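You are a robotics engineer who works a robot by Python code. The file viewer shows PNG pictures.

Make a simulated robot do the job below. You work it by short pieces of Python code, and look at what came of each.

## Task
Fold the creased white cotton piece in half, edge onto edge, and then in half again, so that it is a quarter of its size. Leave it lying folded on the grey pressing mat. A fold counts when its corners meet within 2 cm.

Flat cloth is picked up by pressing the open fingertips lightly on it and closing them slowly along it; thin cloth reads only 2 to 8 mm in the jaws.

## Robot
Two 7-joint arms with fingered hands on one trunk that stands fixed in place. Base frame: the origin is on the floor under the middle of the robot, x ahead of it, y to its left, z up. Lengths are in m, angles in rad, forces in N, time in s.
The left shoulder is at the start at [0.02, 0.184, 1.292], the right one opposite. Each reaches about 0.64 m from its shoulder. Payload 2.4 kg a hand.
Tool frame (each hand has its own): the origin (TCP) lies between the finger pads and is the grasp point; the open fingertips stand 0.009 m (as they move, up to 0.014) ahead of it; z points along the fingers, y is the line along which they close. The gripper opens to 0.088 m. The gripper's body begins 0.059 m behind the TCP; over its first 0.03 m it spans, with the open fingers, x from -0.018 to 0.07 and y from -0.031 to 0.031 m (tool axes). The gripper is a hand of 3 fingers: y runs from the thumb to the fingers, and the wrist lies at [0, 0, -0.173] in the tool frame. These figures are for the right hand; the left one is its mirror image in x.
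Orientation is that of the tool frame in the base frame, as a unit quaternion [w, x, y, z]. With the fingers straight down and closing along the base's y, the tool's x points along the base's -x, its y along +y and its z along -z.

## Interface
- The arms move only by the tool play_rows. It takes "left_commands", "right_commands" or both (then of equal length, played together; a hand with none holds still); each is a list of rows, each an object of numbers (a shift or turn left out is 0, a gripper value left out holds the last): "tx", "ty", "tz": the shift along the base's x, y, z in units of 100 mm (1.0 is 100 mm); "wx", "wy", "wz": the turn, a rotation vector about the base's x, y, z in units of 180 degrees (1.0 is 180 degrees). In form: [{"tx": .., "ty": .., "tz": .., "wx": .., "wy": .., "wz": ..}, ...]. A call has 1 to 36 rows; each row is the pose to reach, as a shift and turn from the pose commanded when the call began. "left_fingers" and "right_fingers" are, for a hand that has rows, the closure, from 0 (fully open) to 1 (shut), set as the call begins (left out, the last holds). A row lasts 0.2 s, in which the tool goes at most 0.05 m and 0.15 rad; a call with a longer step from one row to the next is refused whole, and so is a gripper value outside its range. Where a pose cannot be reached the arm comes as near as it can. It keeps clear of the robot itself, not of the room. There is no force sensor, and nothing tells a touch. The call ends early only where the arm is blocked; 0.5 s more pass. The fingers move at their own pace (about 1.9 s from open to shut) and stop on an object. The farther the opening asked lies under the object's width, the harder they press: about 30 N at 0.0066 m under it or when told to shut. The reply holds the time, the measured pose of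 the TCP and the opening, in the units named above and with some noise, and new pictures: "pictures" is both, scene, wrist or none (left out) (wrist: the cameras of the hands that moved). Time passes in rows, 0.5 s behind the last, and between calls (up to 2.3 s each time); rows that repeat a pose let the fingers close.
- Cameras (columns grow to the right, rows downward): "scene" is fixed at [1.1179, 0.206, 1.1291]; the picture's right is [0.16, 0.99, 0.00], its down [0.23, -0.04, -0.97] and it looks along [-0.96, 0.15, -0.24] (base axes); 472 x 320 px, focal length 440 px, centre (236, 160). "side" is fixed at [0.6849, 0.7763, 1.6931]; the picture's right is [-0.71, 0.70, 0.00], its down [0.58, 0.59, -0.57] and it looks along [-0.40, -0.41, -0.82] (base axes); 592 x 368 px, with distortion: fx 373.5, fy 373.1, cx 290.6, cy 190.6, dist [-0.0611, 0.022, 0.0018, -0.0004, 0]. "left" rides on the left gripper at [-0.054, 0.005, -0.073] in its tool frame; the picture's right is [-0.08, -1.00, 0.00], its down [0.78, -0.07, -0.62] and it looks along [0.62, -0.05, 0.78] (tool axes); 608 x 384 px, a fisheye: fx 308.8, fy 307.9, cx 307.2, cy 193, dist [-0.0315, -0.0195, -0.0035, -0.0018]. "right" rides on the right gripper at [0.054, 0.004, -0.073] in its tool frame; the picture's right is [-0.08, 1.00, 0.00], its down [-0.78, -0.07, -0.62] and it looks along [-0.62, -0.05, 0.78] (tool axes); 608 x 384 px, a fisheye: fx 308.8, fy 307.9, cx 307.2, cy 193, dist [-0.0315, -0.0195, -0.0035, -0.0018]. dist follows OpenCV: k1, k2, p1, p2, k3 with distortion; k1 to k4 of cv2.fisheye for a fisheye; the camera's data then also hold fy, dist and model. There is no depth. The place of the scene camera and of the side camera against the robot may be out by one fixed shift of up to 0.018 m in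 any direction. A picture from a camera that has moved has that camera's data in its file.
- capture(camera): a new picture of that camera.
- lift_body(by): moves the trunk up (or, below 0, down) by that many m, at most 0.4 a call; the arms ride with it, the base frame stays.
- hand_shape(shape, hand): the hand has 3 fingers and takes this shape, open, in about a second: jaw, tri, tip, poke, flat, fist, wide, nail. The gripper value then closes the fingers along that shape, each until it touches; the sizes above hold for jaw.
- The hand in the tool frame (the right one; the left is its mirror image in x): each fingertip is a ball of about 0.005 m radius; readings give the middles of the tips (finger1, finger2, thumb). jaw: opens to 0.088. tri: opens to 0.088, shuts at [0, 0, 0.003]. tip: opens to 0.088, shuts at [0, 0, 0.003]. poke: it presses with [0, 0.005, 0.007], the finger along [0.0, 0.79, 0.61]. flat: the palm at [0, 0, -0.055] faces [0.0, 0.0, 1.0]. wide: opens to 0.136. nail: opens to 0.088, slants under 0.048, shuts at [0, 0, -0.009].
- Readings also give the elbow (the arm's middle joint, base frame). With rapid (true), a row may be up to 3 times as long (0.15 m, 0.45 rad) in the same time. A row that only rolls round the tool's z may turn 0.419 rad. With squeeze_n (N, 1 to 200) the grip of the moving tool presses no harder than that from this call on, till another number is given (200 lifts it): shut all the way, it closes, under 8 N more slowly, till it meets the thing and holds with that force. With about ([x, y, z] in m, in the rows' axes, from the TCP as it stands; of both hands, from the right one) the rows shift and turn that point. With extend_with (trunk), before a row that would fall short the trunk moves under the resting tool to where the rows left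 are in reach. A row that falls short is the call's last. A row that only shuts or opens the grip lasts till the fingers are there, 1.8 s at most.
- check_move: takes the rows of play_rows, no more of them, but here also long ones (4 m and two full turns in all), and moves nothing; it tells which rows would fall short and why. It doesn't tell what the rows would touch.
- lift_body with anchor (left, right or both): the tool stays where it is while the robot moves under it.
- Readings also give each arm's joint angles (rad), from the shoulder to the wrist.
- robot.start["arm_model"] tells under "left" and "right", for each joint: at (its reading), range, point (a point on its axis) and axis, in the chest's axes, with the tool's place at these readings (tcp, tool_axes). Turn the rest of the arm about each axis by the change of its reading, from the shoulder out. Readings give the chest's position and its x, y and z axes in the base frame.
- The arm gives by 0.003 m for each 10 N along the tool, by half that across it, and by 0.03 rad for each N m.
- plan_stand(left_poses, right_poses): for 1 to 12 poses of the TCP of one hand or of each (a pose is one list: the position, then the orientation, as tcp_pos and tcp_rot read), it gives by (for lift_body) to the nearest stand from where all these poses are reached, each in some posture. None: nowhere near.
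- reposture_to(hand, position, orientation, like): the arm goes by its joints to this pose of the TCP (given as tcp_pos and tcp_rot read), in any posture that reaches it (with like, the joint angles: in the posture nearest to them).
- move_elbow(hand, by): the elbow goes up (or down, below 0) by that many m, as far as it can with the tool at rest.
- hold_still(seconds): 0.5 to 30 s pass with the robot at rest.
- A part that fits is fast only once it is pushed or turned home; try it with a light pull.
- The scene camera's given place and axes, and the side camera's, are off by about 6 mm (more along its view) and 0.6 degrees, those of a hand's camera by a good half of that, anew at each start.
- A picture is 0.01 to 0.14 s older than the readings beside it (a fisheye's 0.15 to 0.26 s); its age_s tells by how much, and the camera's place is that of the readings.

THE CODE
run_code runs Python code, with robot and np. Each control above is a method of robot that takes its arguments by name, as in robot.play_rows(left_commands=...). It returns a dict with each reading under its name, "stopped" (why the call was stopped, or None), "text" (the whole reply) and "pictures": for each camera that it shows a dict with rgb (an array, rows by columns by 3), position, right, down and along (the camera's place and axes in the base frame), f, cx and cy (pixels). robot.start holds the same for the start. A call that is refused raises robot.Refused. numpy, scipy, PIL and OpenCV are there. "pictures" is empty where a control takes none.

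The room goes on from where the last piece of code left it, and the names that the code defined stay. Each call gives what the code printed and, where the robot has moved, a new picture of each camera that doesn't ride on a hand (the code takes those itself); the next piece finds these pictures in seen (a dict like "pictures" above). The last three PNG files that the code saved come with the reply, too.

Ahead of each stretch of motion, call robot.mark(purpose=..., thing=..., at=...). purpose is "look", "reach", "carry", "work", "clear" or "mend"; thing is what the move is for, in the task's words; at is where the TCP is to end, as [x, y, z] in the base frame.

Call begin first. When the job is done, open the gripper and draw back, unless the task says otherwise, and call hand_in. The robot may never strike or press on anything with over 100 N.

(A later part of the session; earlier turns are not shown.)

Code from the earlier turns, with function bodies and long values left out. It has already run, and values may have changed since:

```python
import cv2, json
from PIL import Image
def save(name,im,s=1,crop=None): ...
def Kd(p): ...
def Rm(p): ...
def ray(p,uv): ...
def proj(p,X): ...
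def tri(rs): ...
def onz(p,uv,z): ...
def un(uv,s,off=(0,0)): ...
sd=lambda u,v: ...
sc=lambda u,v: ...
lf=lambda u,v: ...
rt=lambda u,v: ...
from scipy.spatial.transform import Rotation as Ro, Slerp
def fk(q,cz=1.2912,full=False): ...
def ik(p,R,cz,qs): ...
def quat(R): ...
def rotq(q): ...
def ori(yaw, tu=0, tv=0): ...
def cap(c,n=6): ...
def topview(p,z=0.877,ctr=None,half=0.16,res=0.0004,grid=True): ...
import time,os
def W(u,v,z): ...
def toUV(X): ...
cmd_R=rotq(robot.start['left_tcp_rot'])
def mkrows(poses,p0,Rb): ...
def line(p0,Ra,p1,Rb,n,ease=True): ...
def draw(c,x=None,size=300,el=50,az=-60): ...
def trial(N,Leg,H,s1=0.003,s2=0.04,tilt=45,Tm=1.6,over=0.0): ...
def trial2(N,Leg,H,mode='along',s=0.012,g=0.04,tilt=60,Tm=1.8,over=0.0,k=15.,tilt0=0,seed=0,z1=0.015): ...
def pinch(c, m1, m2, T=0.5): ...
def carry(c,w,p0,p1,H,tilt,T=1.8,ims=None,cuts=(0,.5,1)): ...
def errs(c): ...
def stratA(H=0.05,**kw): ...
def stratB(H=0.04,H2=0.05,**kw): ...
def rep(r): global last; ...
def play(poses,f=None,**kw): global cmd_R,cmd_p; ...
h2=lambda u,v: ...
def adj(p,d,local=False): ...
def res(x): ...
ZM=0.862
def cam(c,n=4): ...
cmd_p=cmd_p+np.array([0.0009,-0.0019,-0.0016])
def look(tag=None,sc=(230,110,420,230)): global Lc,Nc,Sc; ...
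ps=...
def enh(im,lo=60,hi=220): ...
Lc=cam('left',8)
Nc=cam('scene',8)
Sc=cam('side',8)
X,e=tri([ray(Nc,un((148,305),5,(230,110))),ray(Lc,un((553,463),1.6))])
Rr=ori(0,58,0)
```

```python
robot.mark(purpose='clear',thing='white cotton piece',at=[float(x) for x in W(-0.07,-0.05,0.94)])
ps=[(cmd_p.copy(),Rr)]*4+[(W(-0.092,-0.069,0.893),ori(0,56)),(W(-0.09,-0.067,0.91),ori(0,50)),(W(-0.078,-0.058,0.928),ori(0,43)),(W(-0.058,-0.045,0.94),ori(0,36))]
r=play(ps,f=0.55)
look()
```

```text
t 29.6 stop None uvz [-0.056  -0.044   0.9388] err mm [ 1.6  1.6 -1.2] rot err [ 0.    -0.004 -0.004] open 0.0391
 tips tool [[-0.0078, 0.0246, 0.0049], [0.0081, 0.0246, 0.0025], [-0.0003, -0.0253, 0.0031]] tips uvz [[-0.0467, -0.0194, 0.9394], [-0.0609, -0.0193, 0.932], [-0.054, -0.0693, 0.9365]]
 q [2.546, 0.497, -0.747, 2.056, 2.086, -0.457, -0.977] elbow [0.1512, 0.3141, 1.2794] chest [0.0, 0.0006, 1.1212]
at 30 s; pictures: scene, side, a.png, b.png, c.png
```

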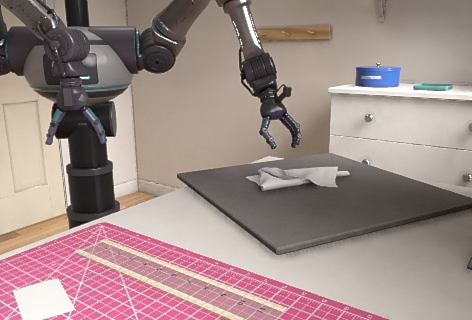

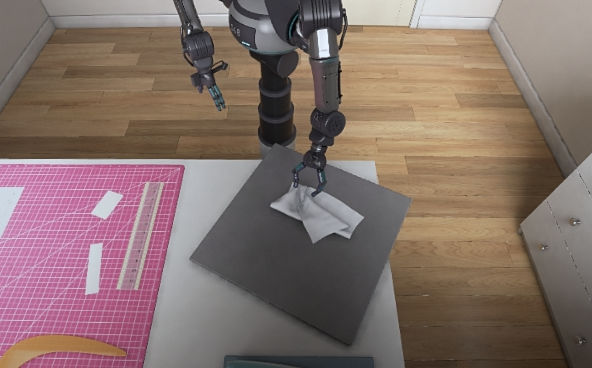

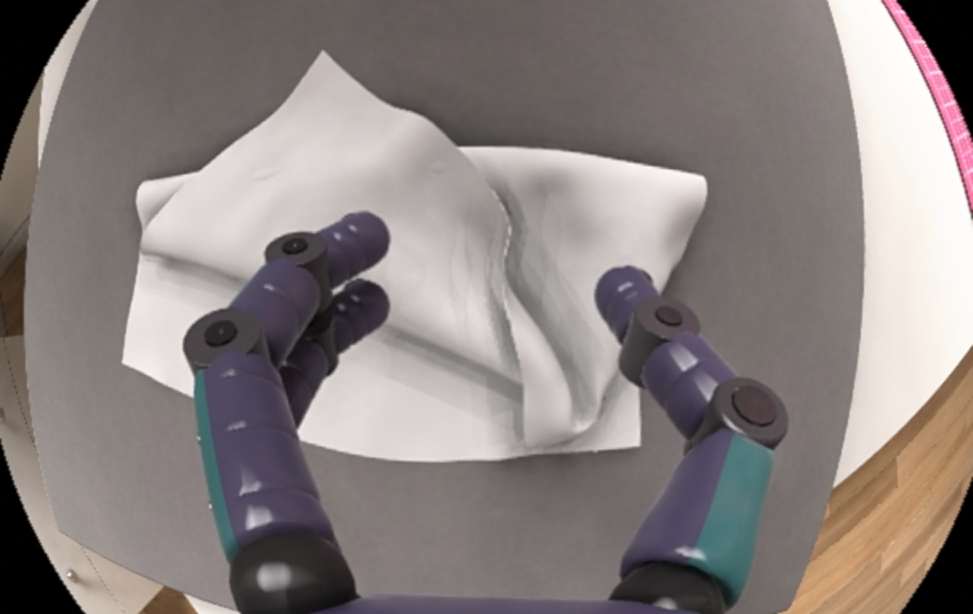

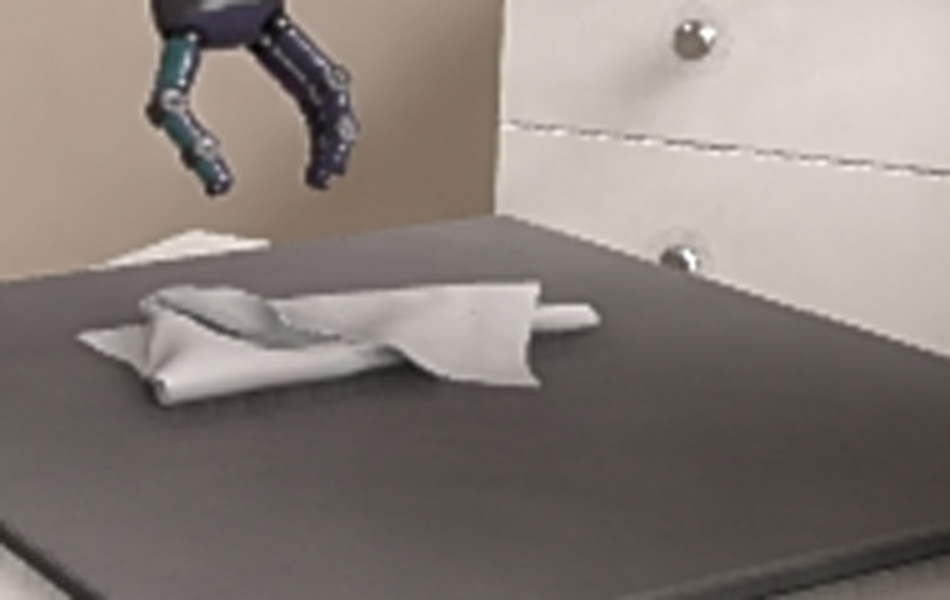

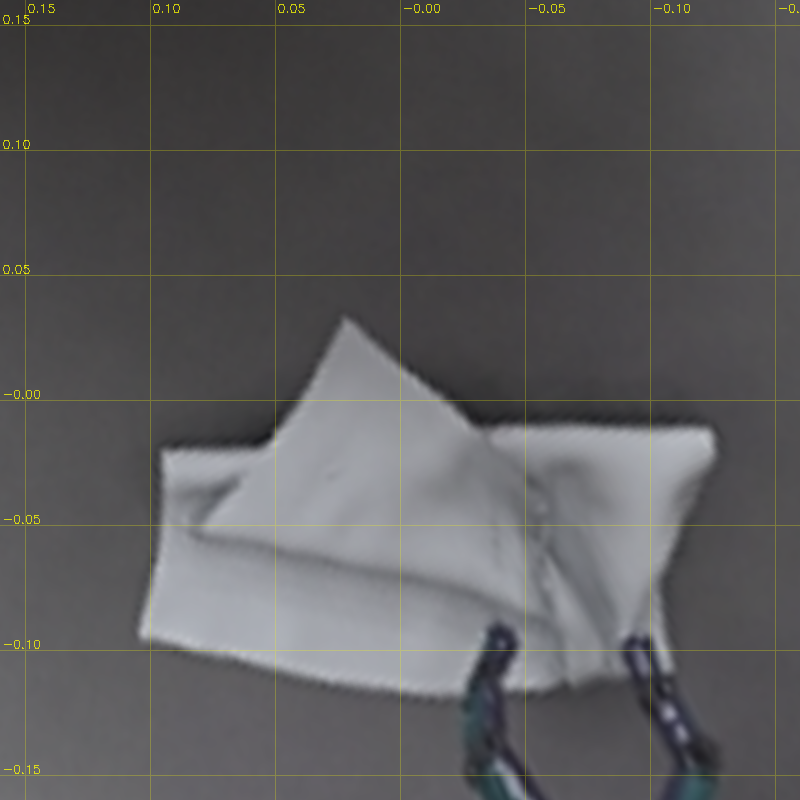

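```python
Lc=cam('left',8);Nc=cam('scene',8);Sc=cam('side',8)
save('a.png',enh(Lc['rgb'],110,240),6,(290,150,440,300)); save('b.png',enh(Nc['rgb'],50,220),9,(238,155,360,200)); save('c.png',topview(Lc,ZM+0.004))
X,e=tri([ray(Nc,un((539,385),5,(230,110))),ray(Lc,un((323,50),1.6))]); print('C',toUV(X),e)
X,e=tri([ray(Nc,un((539,283),5,(230,110))),ray(Lc,un((140,252),1.6))]); print('ear fold',toUV(X),e)
X,e=tri([ray(Nc,un((598,315),5,(230,110))),ray(Lc,un((138,187),1.6))]); print('fold L',toUV(X),e)
X,e=tri([ray(Nc,un((165,393),5,(230,110))),ray(Lc,un((706,181),1.6))]); print('fold R',toUV(X),e)
X,e=tri([ray(Nc,un((77,336),5,(230,110))),ray(Lc,un((641,446),1.6))]); print('A',toUV(X),e)
print('B',toUV(onz(Lc,un((121,362),1.6),ZM+0.001)))
```

```text
C [0.0309 0.0233 0.8634] [0.0, 0.0]
ear fold [-0.0497  0.0871  0.876 ] [0.0013, 0.0013]
fold L [-0.0233  0.0986  0.8674] [0.0002, 0.0002]
fold R [-0.0109 -0.1203  0.8709] [0.0009, 0.0009]
A [-0.1093 -0.105   0.8653] [0.0005, 0.0005]
B [-0.096   0.1066  0.863 ]
at 30 s; pictures: a.png, b.png, c.png
```

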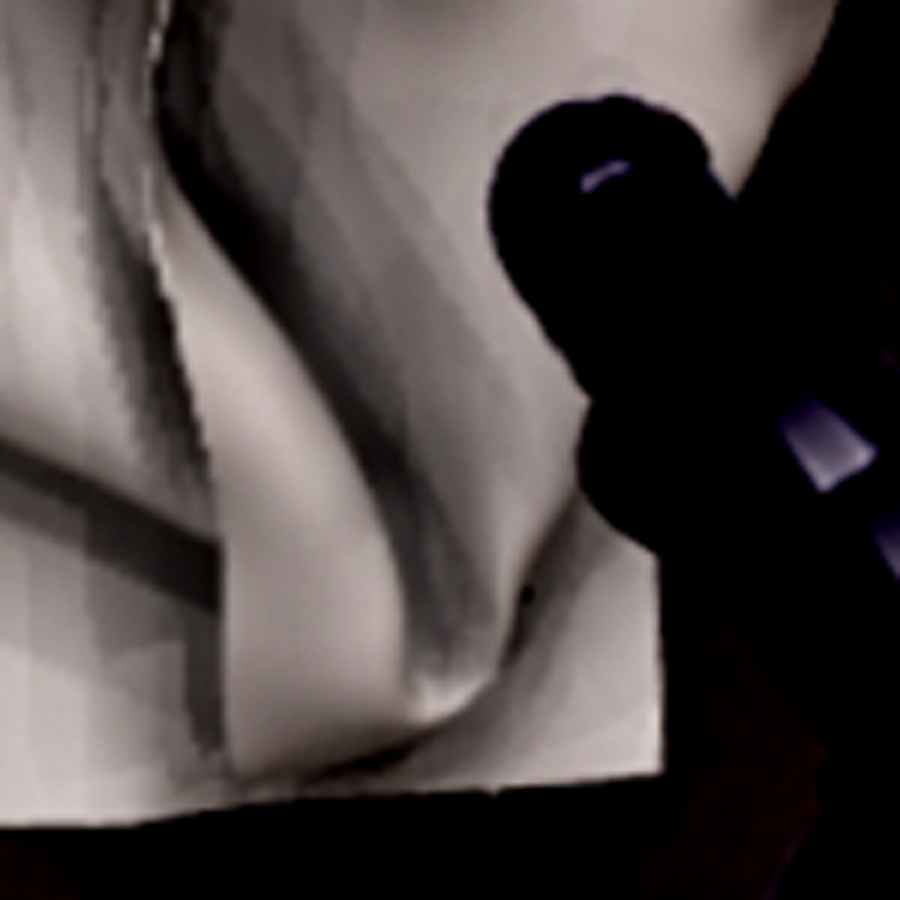

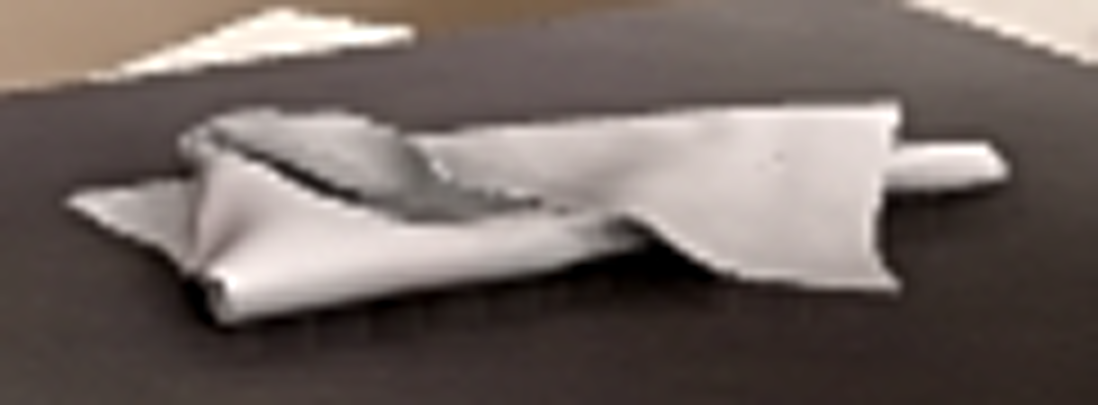

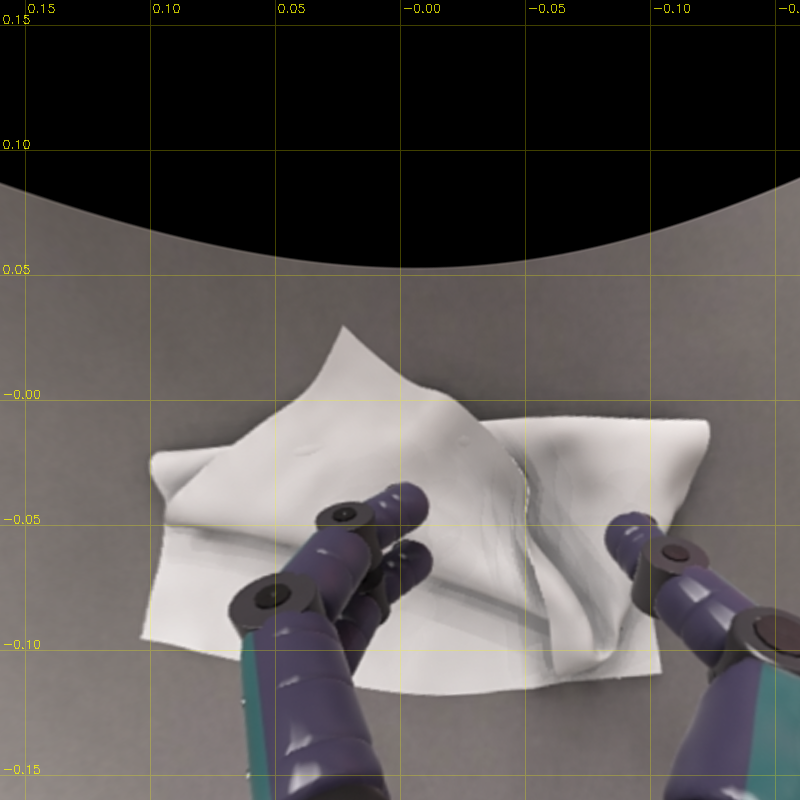

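```python
import copy
Z0=ZM
def mk(N=17,**kw):
    c=Cloth(N=N,Lx=0.222,Ly=0.21,rad=0.001,**kw)
    # material x=0 is the far edge; sim axes are (u,v,z-Z0)
    c.x[:,0]=0.112-c.X[:,0]; return c
def path(c,w,pts,dts,loc=None):
    cur=(w@c.x); loc=cur-cur.mean(0) if loc is None else loc; a=cur.mean(0)
    for p,T in zip(pts,dts):
        p=np.array(p,float); c.run(T,w,lambda t:a+(p-a)*t+loc); a=p
def draw2(c,size=300,el=89.9,az=180,ctr=(-0.01,0,0.01),span=0.32):
    x=c.x; el=np.radians(el);az=np.radians(az)
    d=np.array([np.cos(el)*np.cos(az),np.cos(el)*np.sin(az),np.sin(el)]); r=np.array([-np.sin(az),np.cos(az),0]); up=np.cross(d,r)
    im=np.full((size,size,3),60,np.uint8); P_=lambda y:np.c_[(y-ctr)@r,-(y-ctr)@up]*size/span+size/2; uv=P_(x)
    for g in np.arange(-0.15,0.151,0.05):
        for e in (np.array([[g,-.15,0],[g,.15,0]]),np.array([[-.15,g,0],[.15,g,0]])):
            e=P_(e).astype(int); cv2.line(im,tuple(map(int,e[0])),tuple(map(int,e[1])),(90,90,40),1)
    n=-np.cross(x[c.T[:,1]]-x[c.T[:,0]],x[c.T[:,2]]-x[c.T[:,0]]); n/=np.linalg.norm(n,axis=1)[:,None]
    for t in np.argsort(x[c.T].mean(1)@d):
        s=n[t]@d; col=np.array([255,255,255] if s>0 else [255,190,120])*(0.45+0.55*abs(s))
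        cv2.fillConvexPoly(im,uv[c.T[t]].astype(np.int32),tuple(map(int,col)))
    N=c.N
    for i,col in ((0,(255,0,0)),(N-1,(0,0,255)),((N-1)*N,(255,0,255)),(N*N-1,(0,255,255))): cv2.circle(im,tuple(map(int,uv[i])),3,col,-1)
    return im
def replay(**kw):
    c=mk(**kw); ims=[]
    w,p=pinch(c,(0.016,-0.075),(0.018,-0.05))
    path(c,w,[(0.095,-0.055,0.004),(0.093,-0.056,0.016),(0.076,-0.058,0.035)],[0.2,0.3,0.4]); path(c,w,[(0.076,-0.058,0.035)],[0.3]); ims.append(draw2(c))
    path(c,w,[(0.046,-0.058,0.059),(0.006,-0.055,0.071),(-0.011,-0.055,0.072),(-0.011,-0.055,0.072)],[0.4,0.4,0.2,0.4]); ims.append(draw2(c))
    path(c,w,[(-0.053,-0.054,0.057),(-0.085,-0.055,0.03),(-0.085,-0.055,0.03)],[0.4,0.4,0.4]); ims.append(draw2(c))
    path(c,w,[(-0.092,-0.072,0.02),(-0.091,-0.07,0.012),(-0.091,-0.07,0.012)],[0.4,0.2,0.3]); c.run(0.6); ims.append(draw2(c)); ims.append(draw2(c,el=20,az=-25))
    im=np.hstack(ims); cv2.putText(im,str(kw),(3,14),0,0.5,(0,255,0),1); return c,im
t=time.time(); SIM=[replay(**kw) for kw in [dict(Leg=0.008,k=2,diag=2,mu=0.6,muc=0.4),dict(Leg=0.011,k=2,diag=2,mu=0.6,muc=0.4),dict(Leg=0.011,k=6,diag=0,mu=0.6,muc=0.4),dict(Leg=0.014,k=1,diag=2,mu=0.8,muc=0.4)]]
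save('a.png',np.vstack([s[1] for s in SIM])); print(time.time()-t)
```

```text
23.70065188407898
at 30 s; pictures: a.png
```

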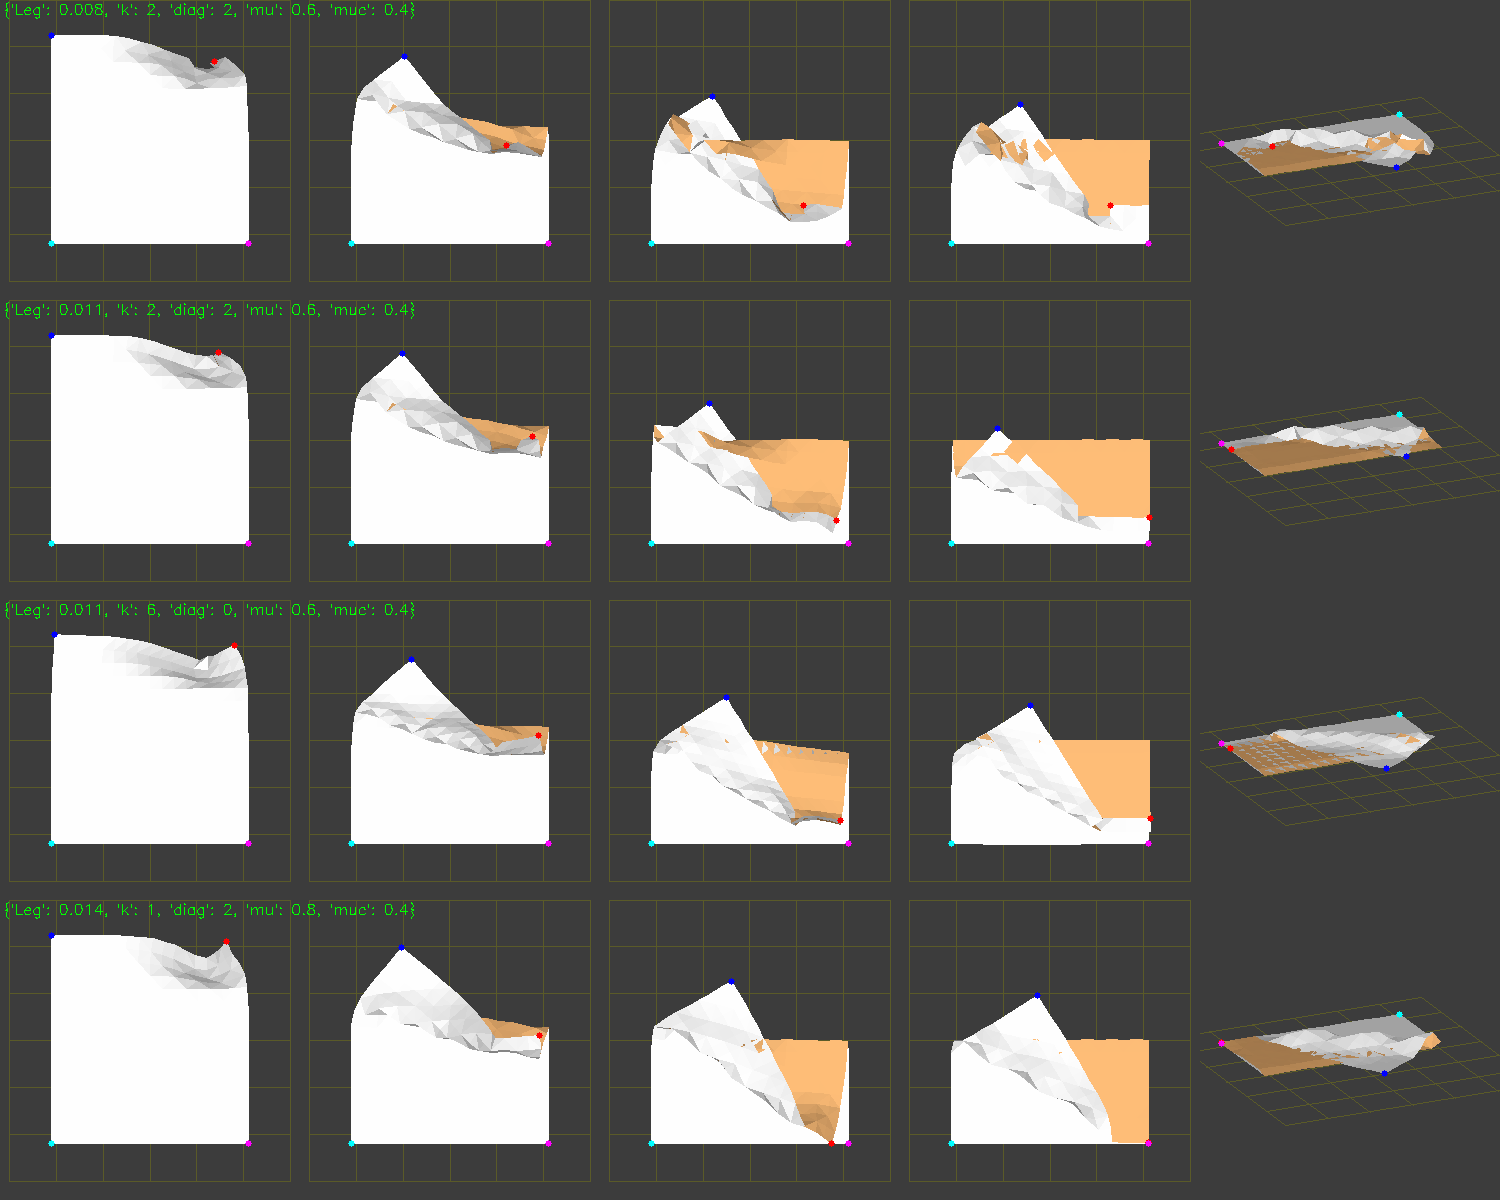

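```python
def ori2(yaw,tu=0,tv=0): return Ro.from_rotvec([0,0,np.radians(yaw)]).as_matrix()@ori(0,tu,tv)
def spline(keys,n):
    # keys: list of (p,R); smooth path from the commanded pose through them
    from scipy.interpolate import PchipInterpolator
    P_=np.array([cmd_p]+[k[0] for k in keys]); Rs=Ro.from_matrix([cmd_R]+[k[1] for k in keys])
    ang=(Rs[1:]*Rs[:-1].inv()).magnitude()
    s=np.r_[0,np.cumsum(np.maximum(np.linalg.norm(np.diff(P_,axis=0),axis=1),ang*0.25)+1e-5)]; s/=s[-1]
    f=PchipInterpolator(s,P_); sl=Slerp(s,Rs); t=np.arange(1,n+1)/n; t=0.6*t+0.4*(0.5-0.5*np.cos(np.pi*t)); t[-1]=1
    return [(f(a),sl(a).as_matrix()) for a in t]
def chk(ps): 
    t=robot.check_move(left_commands=mkrows(ps,cmd_p,cmd_R))['text']; print(t); return t.startswith('every row')
Rg=ori2(6,7,0)
ps=spline([(W(-0.015,0.005,0.93),ori2(4,16)),(W(0.004,0.018,0.895),Rg)],6)
if chk(ps+[(W(0.004,0.018,0.869),Rg),(W(0.02,0.015,0.89),ori2(4,14)),(W(-0.02,0.045,0.93),ori2(-15,30)),(W(-0.077,0.085,0.88),ori2(-35,50))]):
    robot.mark(purpose='reach',thing='white cotton piece',at=[float(x) for x in W(0.004,0.018,0.87)])
    r=play(ps,f=0.71); look()
```

```text
every row is in reach
left fingertips at the last pose, as now bent (base frame): [[0.252, 0.569, 0.884], [0.241, 0.572, 0.872], [0.231, 0.522, 0.878]]
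t 31.2 stop None uvz [0.0056 0.0185 0.895 ] err mm [1.4 1.  0. ] rot err [ 0.001 -0.     0.005] open 0.0259
 tips tool [[-0.0082, 0.0172, 0.0036], [0.0081, 0.0178, 0.0028], [0.0009, -0.0191, 0.0031]] tips uvz [[0.0123, 0.0365, 0.8924], [-0.004, 0.0354, 0.8912], [0.0072, -0.0005, 0.8918]]
 q [2.025, 1.049, 0.284, 0.92, 2.379, 0.96, -1.646] elbow [0.1418, 0.3873, 1.1542] chest [0.0008, -0.0001, 1.122]
at 31 s; pictures: scene, side, a.png, b.png, c.png
```

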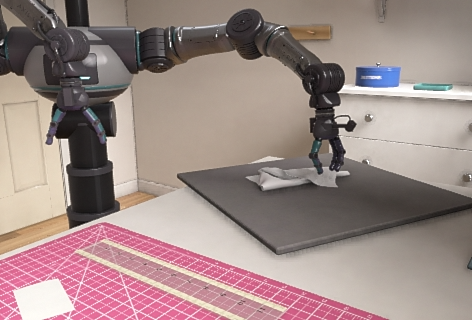

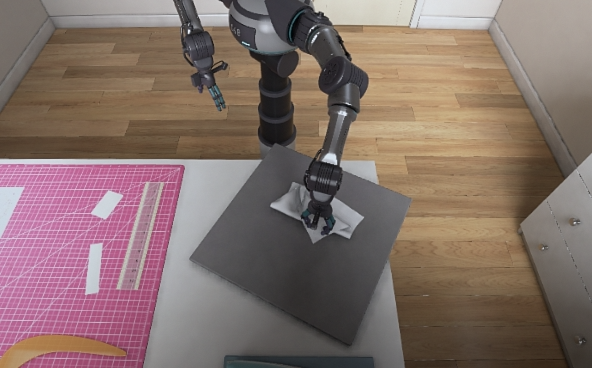

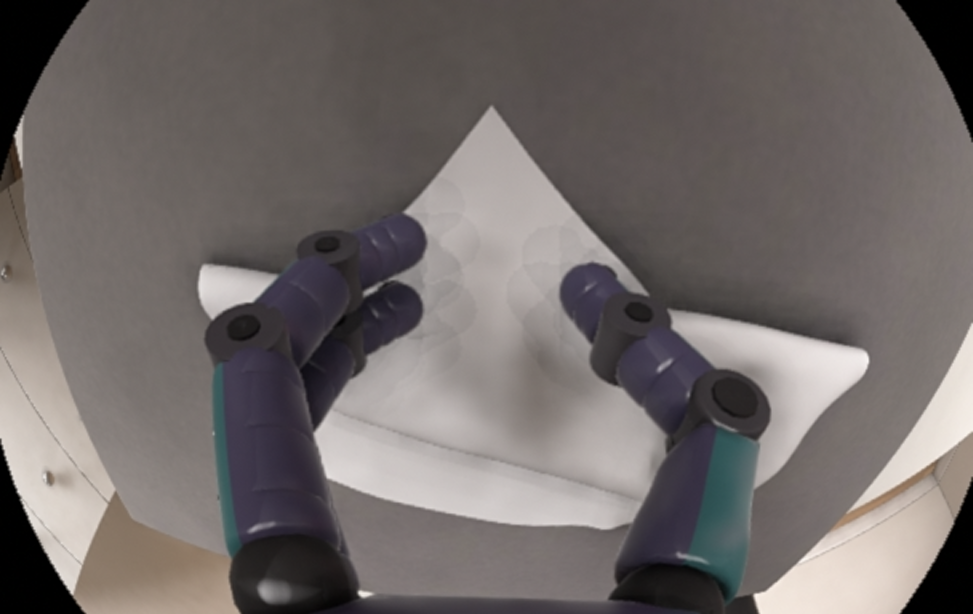

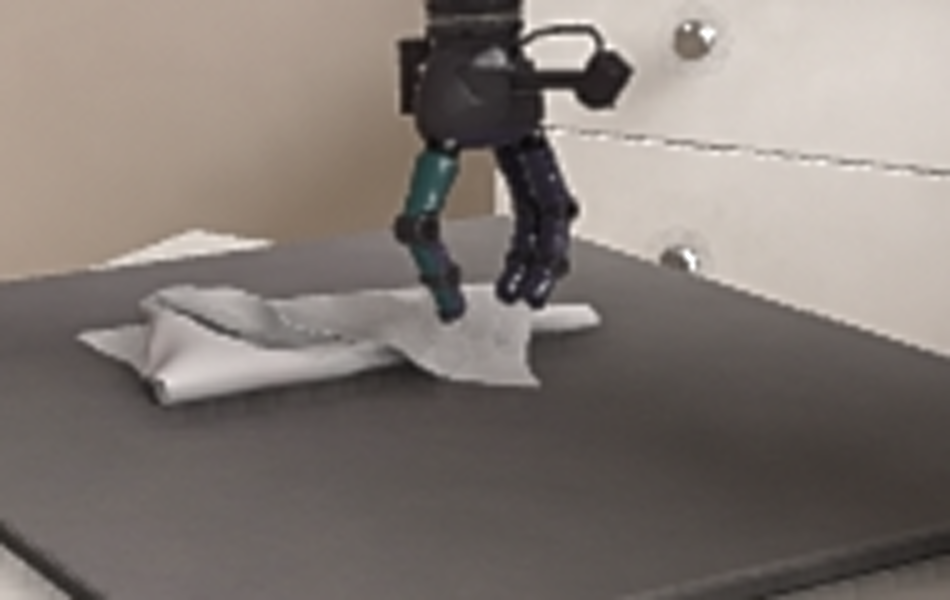

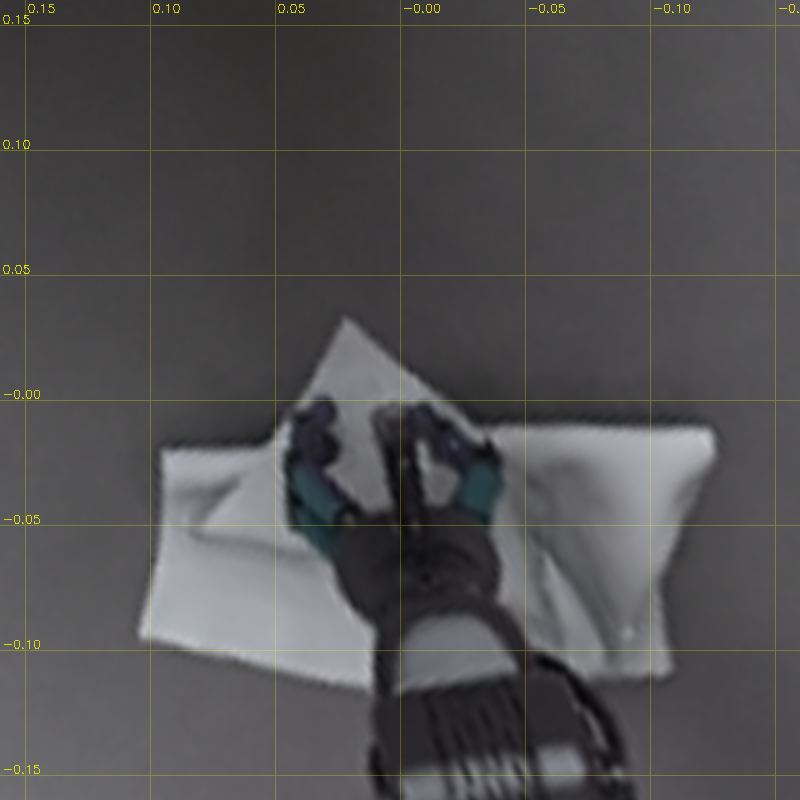

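```python
def land(dp=np.zeros(3),z=ZM+0.002,name='a.png',crop=(190,50,440,260),s=4):
    im=Lc['rgb'].copy(); im=cv2.resize(im[crop[1]:crop[3],crop[0]:crop[2]],None,fx=s,fy=s,interpolation=cv2.INTER_CUBIC)
    p=np.array(last['left_tcp_pos']); R=rotq(last['left_tcp_rot'])
    for t in last['left_fingertips']:
        X=p+R@np.array(t)+dp; X[2]=z
        a=np.linspace(0,2*np.pi,20); c=X+0.005*np.c_[np.cos(a),np.sin(a),0*a]
        uv=(proj(Lc,c)-crop[:2]+0.5)*s-0.5; cv2.polylines(im,[uv.astype(np.int32)],True,(0,255,0),1)
    Image.fromarray(im).save(name)
land()
for uv in [(491,105),(440,172),(560,198),(610,258),(280,272),(672,310)]: print(uv,toUV(onz(Lc,un(uv,1.6),ZM+0.003)))
```

```text
(491, 105) [0.0344 0.024  0.865 ]
(440, 172) [0.0169 0.0323 0.865 ]
(560, 198) [0.0161 0.004  0.865 ]
(610, 258) [ 0.0037 -0.0124  0.865 ]
(280, 272) [-0.016   0.0706  0.865 ]
(672, 310) [-0.0075 -0.0348  0.865 ]
at 31 s; pictures: a.png
```

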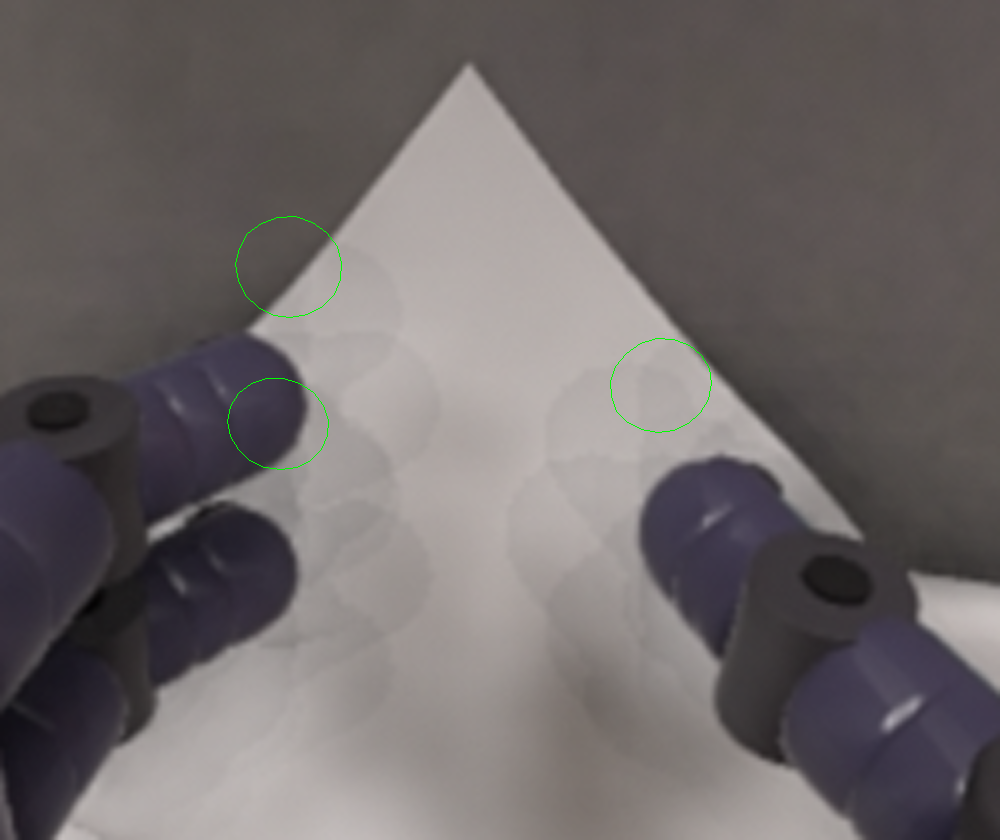

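```python
Rg=ori2(6,6,1.5)
ps=[(W(0.003,0.0175,0.883),Rg),(W(0.002,0.017,0.874),Rg),(W(0.002,0.017,0.8695),Rg),(W(0.002,0.017,0.8675),Rg)]
r=play(ps); look()
```

```text
t 32.5 stop None uvz [0.0029 0.0173 0.8707] err mm [0.8 0.6 3.2] rot err [ 0.003 -0.     0.002] open 0.0267
 tips tool [[-0.0082, 0.0172, 0.0036], [0.0076, 0.0189, 0.0025], [-0.0005, -0.0184, 0.0021]] tips uvz [[0.0096, 0.0354, 0.8685], [-0.0063, 0.0354, 0.868], [0.0056, -0.0009, 0.8681]]
 q [1.908, 1.025, 0.318, 0.894, 2.396, 0.911, -1.642] elbow [0.1549, 0.3863, 1.1394] chest [0.0001, -0.0012, 1.1214]
at 33 s; pictures: scene, side, a.png, b.png, c.png
```

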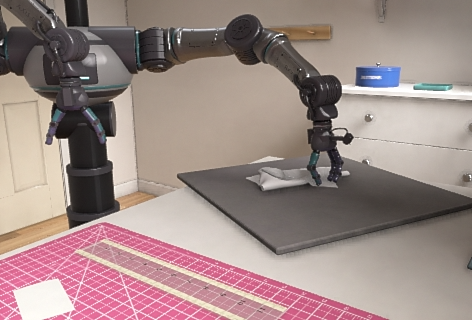

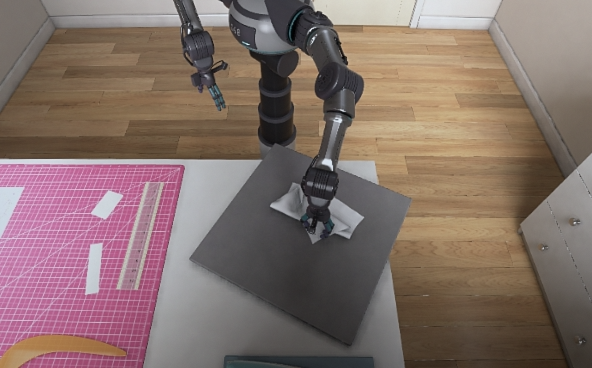

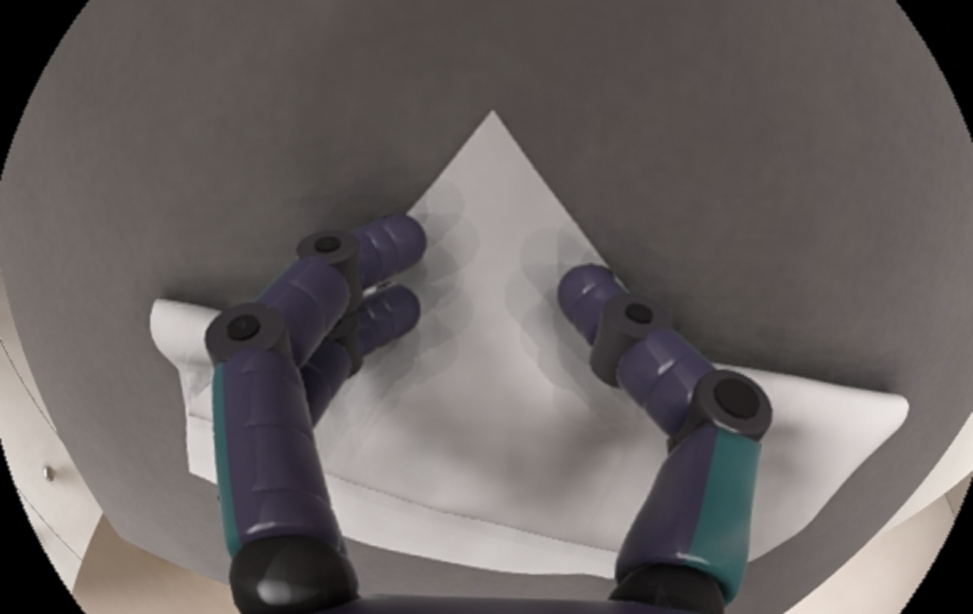

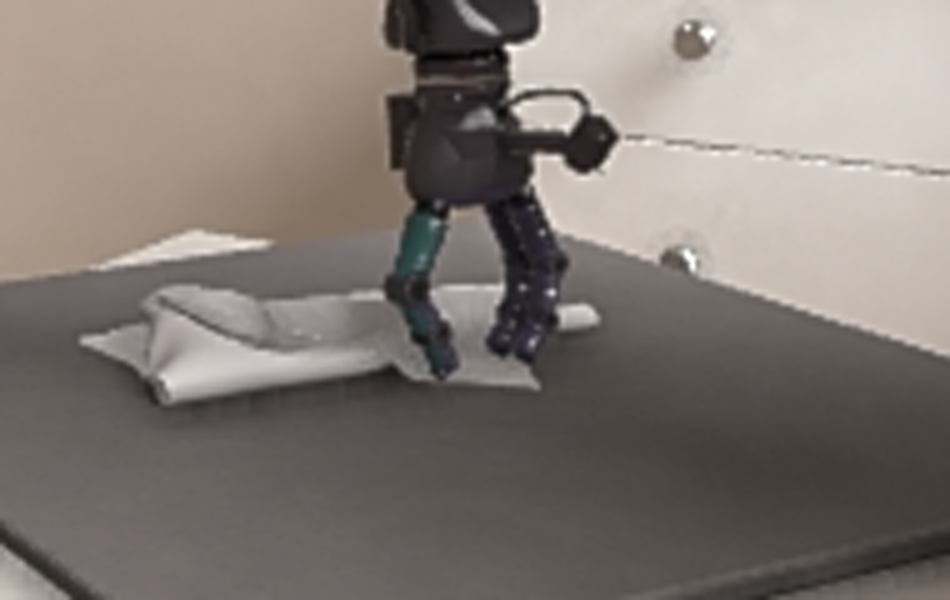

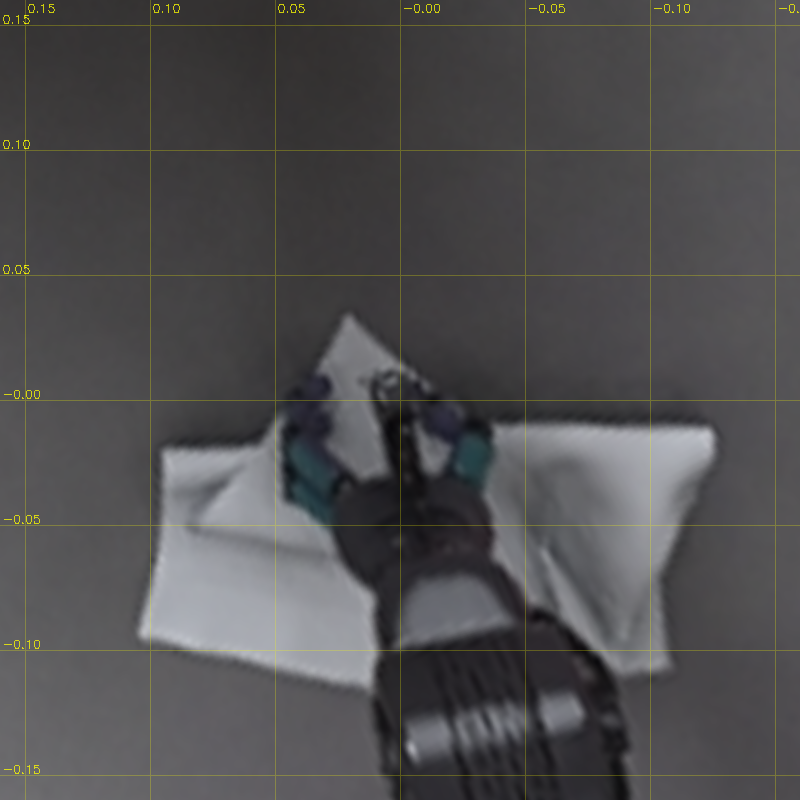

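```python
robot.mark(purpose='work',thing='white cotton piece',at=[float(x) for x in W(-0.075,0.083,0.88)])
r=play([(cmd_p.copy(),cmd_R)],f=1.0,squeeze_n=7); look()
```

```text
t 33.3 stop None uvz [0.0025 0.016  0.8728] err mm [ 0.8 -0.7  5.3] rot err [ 0.002 -0.005 -0.   ] open 0.0191
 tips tool [[-0.0082, 0.0116, 0.004], [0.0079, 0.0183, 0.0035], [-0.0001, -0.0179, 0.0033]] tips uvz [[0.0099, 0.0285, 0.87], [-0.0068, 0.0336, 0.8689], [0.0049, -0.0016, 0.8691]]
 q [1.911, 1.025, 0.318, 0.895, 2.396, 0.913, -1.642] elbow [0.1549, 0.3863, 1.1394] chest [-0.0, -0.0015, 1.1214]
at 35 s; pictures: scene, side, a.png, b.png, c.png
```

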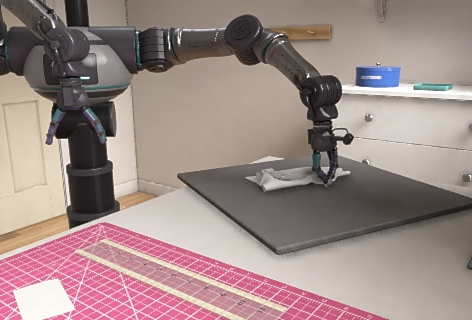

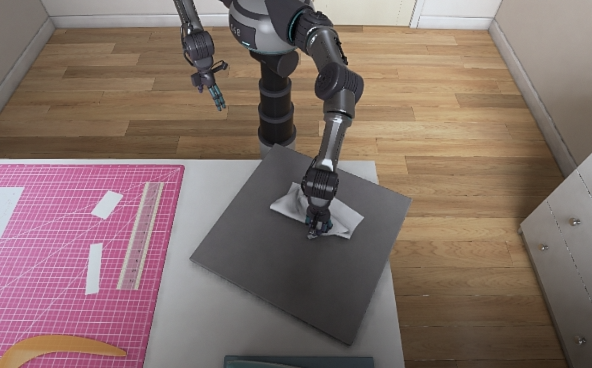

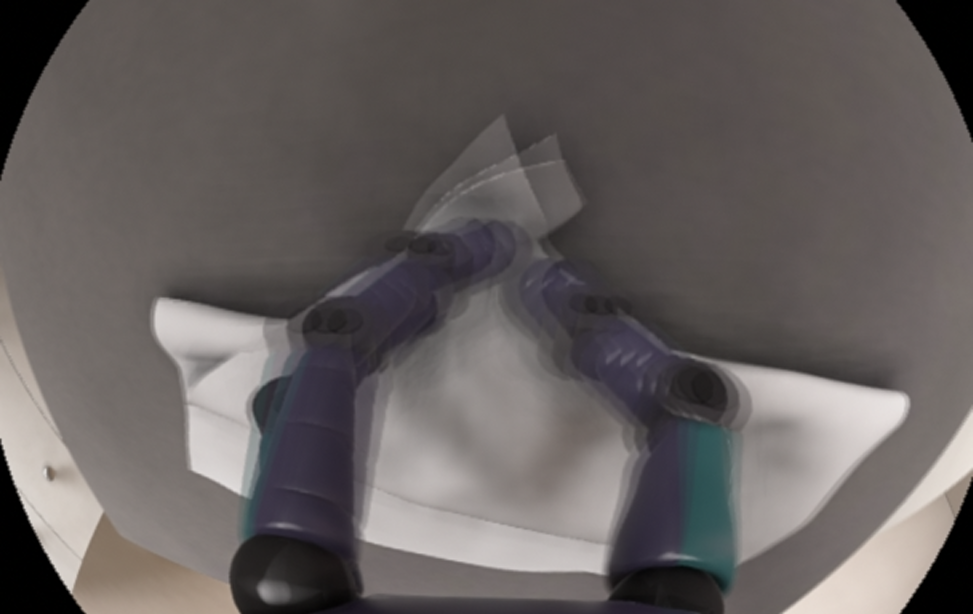

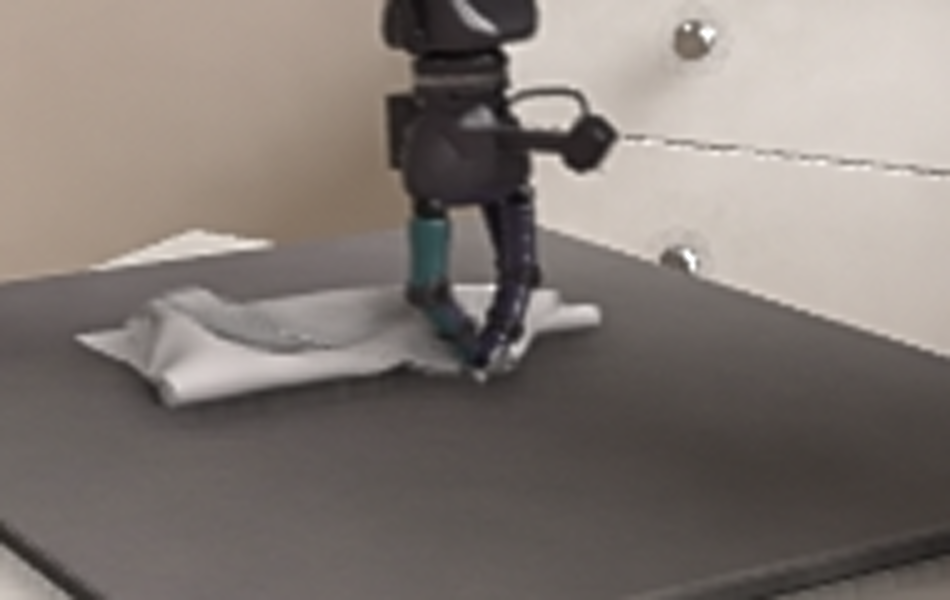

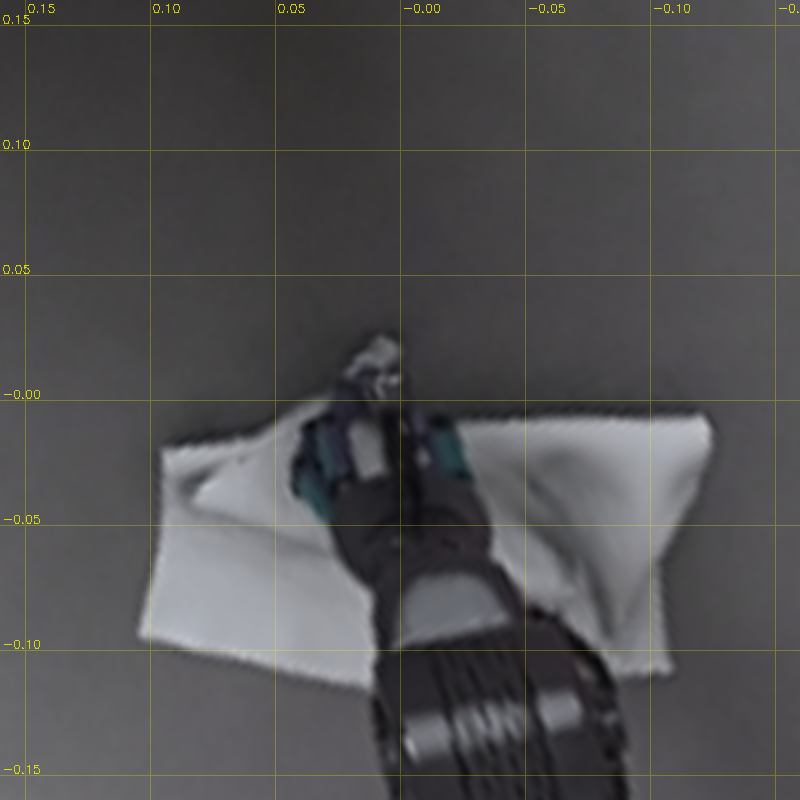

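```python
look(); save('a.png',Lc['rgb'],4,(190,50,440,260))
```

```text
at 35 s; pictures: b.png, c.png, a.png
```

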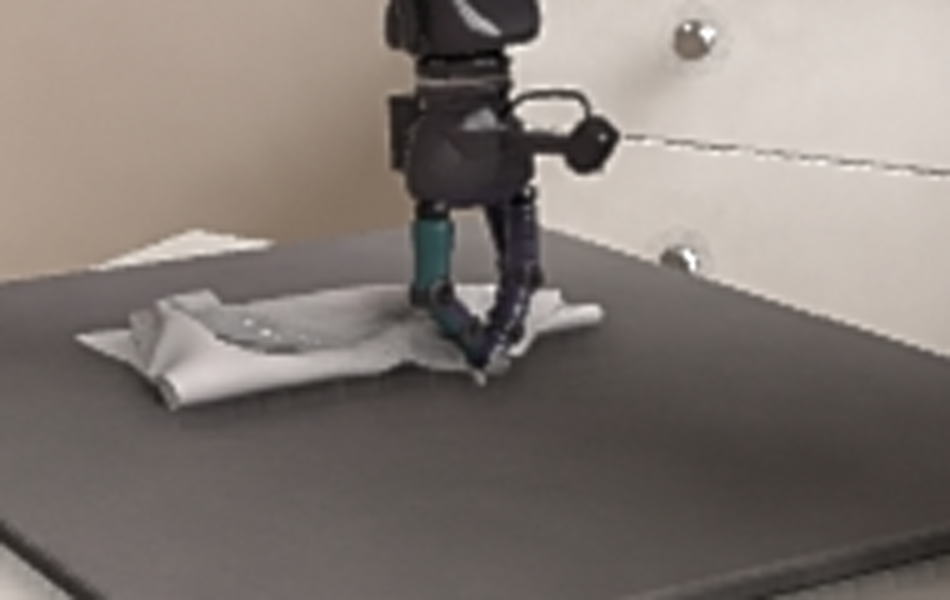

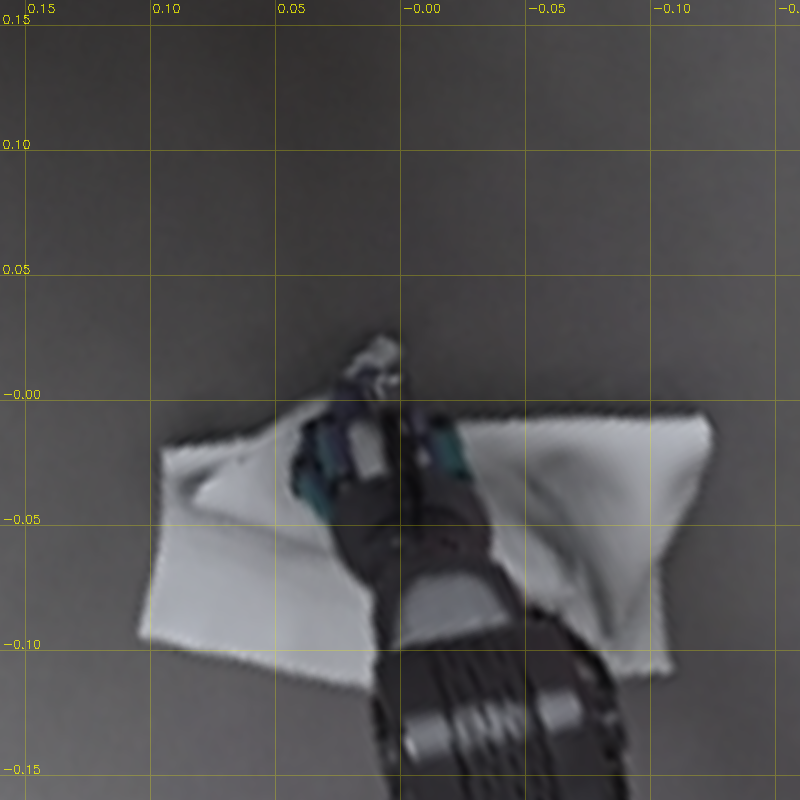

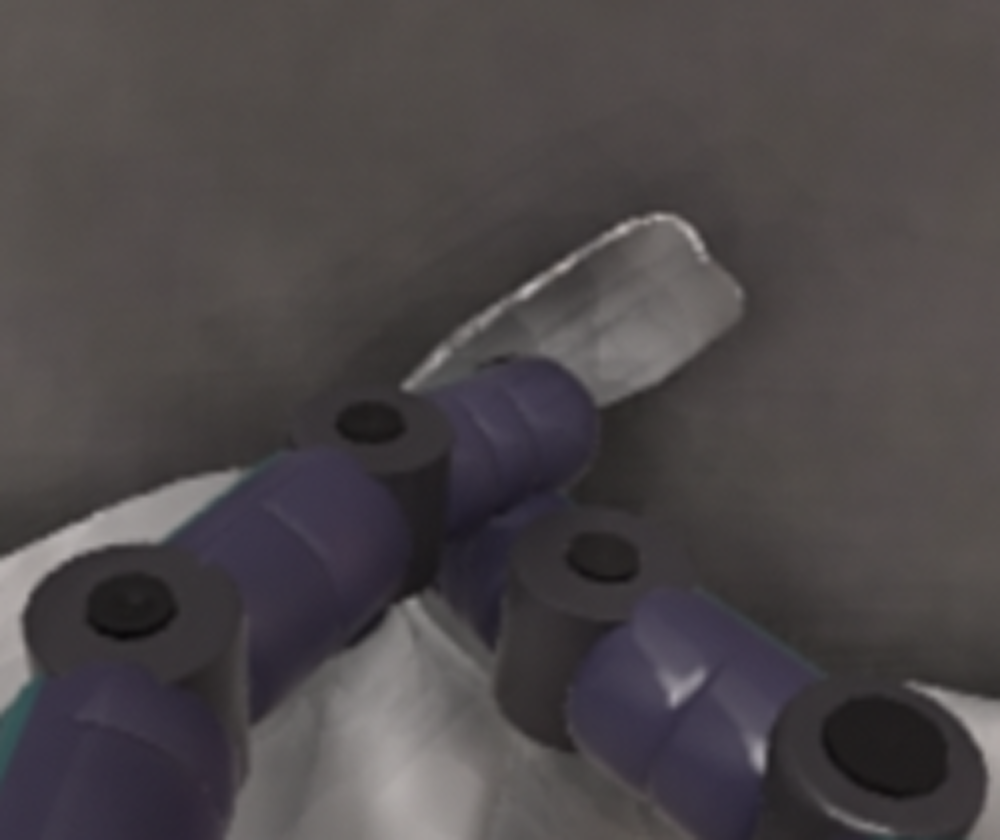

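```python
ps=spline([(W(0.005,0.018,0.877),ori2(6,7)),(W(0.014,0.023,0.893),ori2(4,11)),(W(0.014,0.03,0.908),ori2(0,15))],5)
r=play(ps); look()
```

```text
t 36.7 stop None uvz [0.0134 0.0285 0.909 ] err mm [-0.1 -1.6  1. ] rot err [-0.001  0.002 -0.001] open 0.0
 tips tool [[-0.0079, -0.0041, 0.0027], [0.008, 0.0087, 0.0028], [-0.0001, -0.0002, 0.0016]] tips uvz [[0.0217, 0.0244, 0.9084], [0.0064, 0.0372, 0.9042], [0.0139, 0.0283, 0.9075]]
 q [2.147, 1.148, 0.288, 1.002, 2.271, 0.859, -1.742] elbow [0.1231, 0.3997, 1.1549] chest [0.0007, -0.0005, 1.1212]
at 37 s; pictures: scene, side, a.png, b.png, c.png
```

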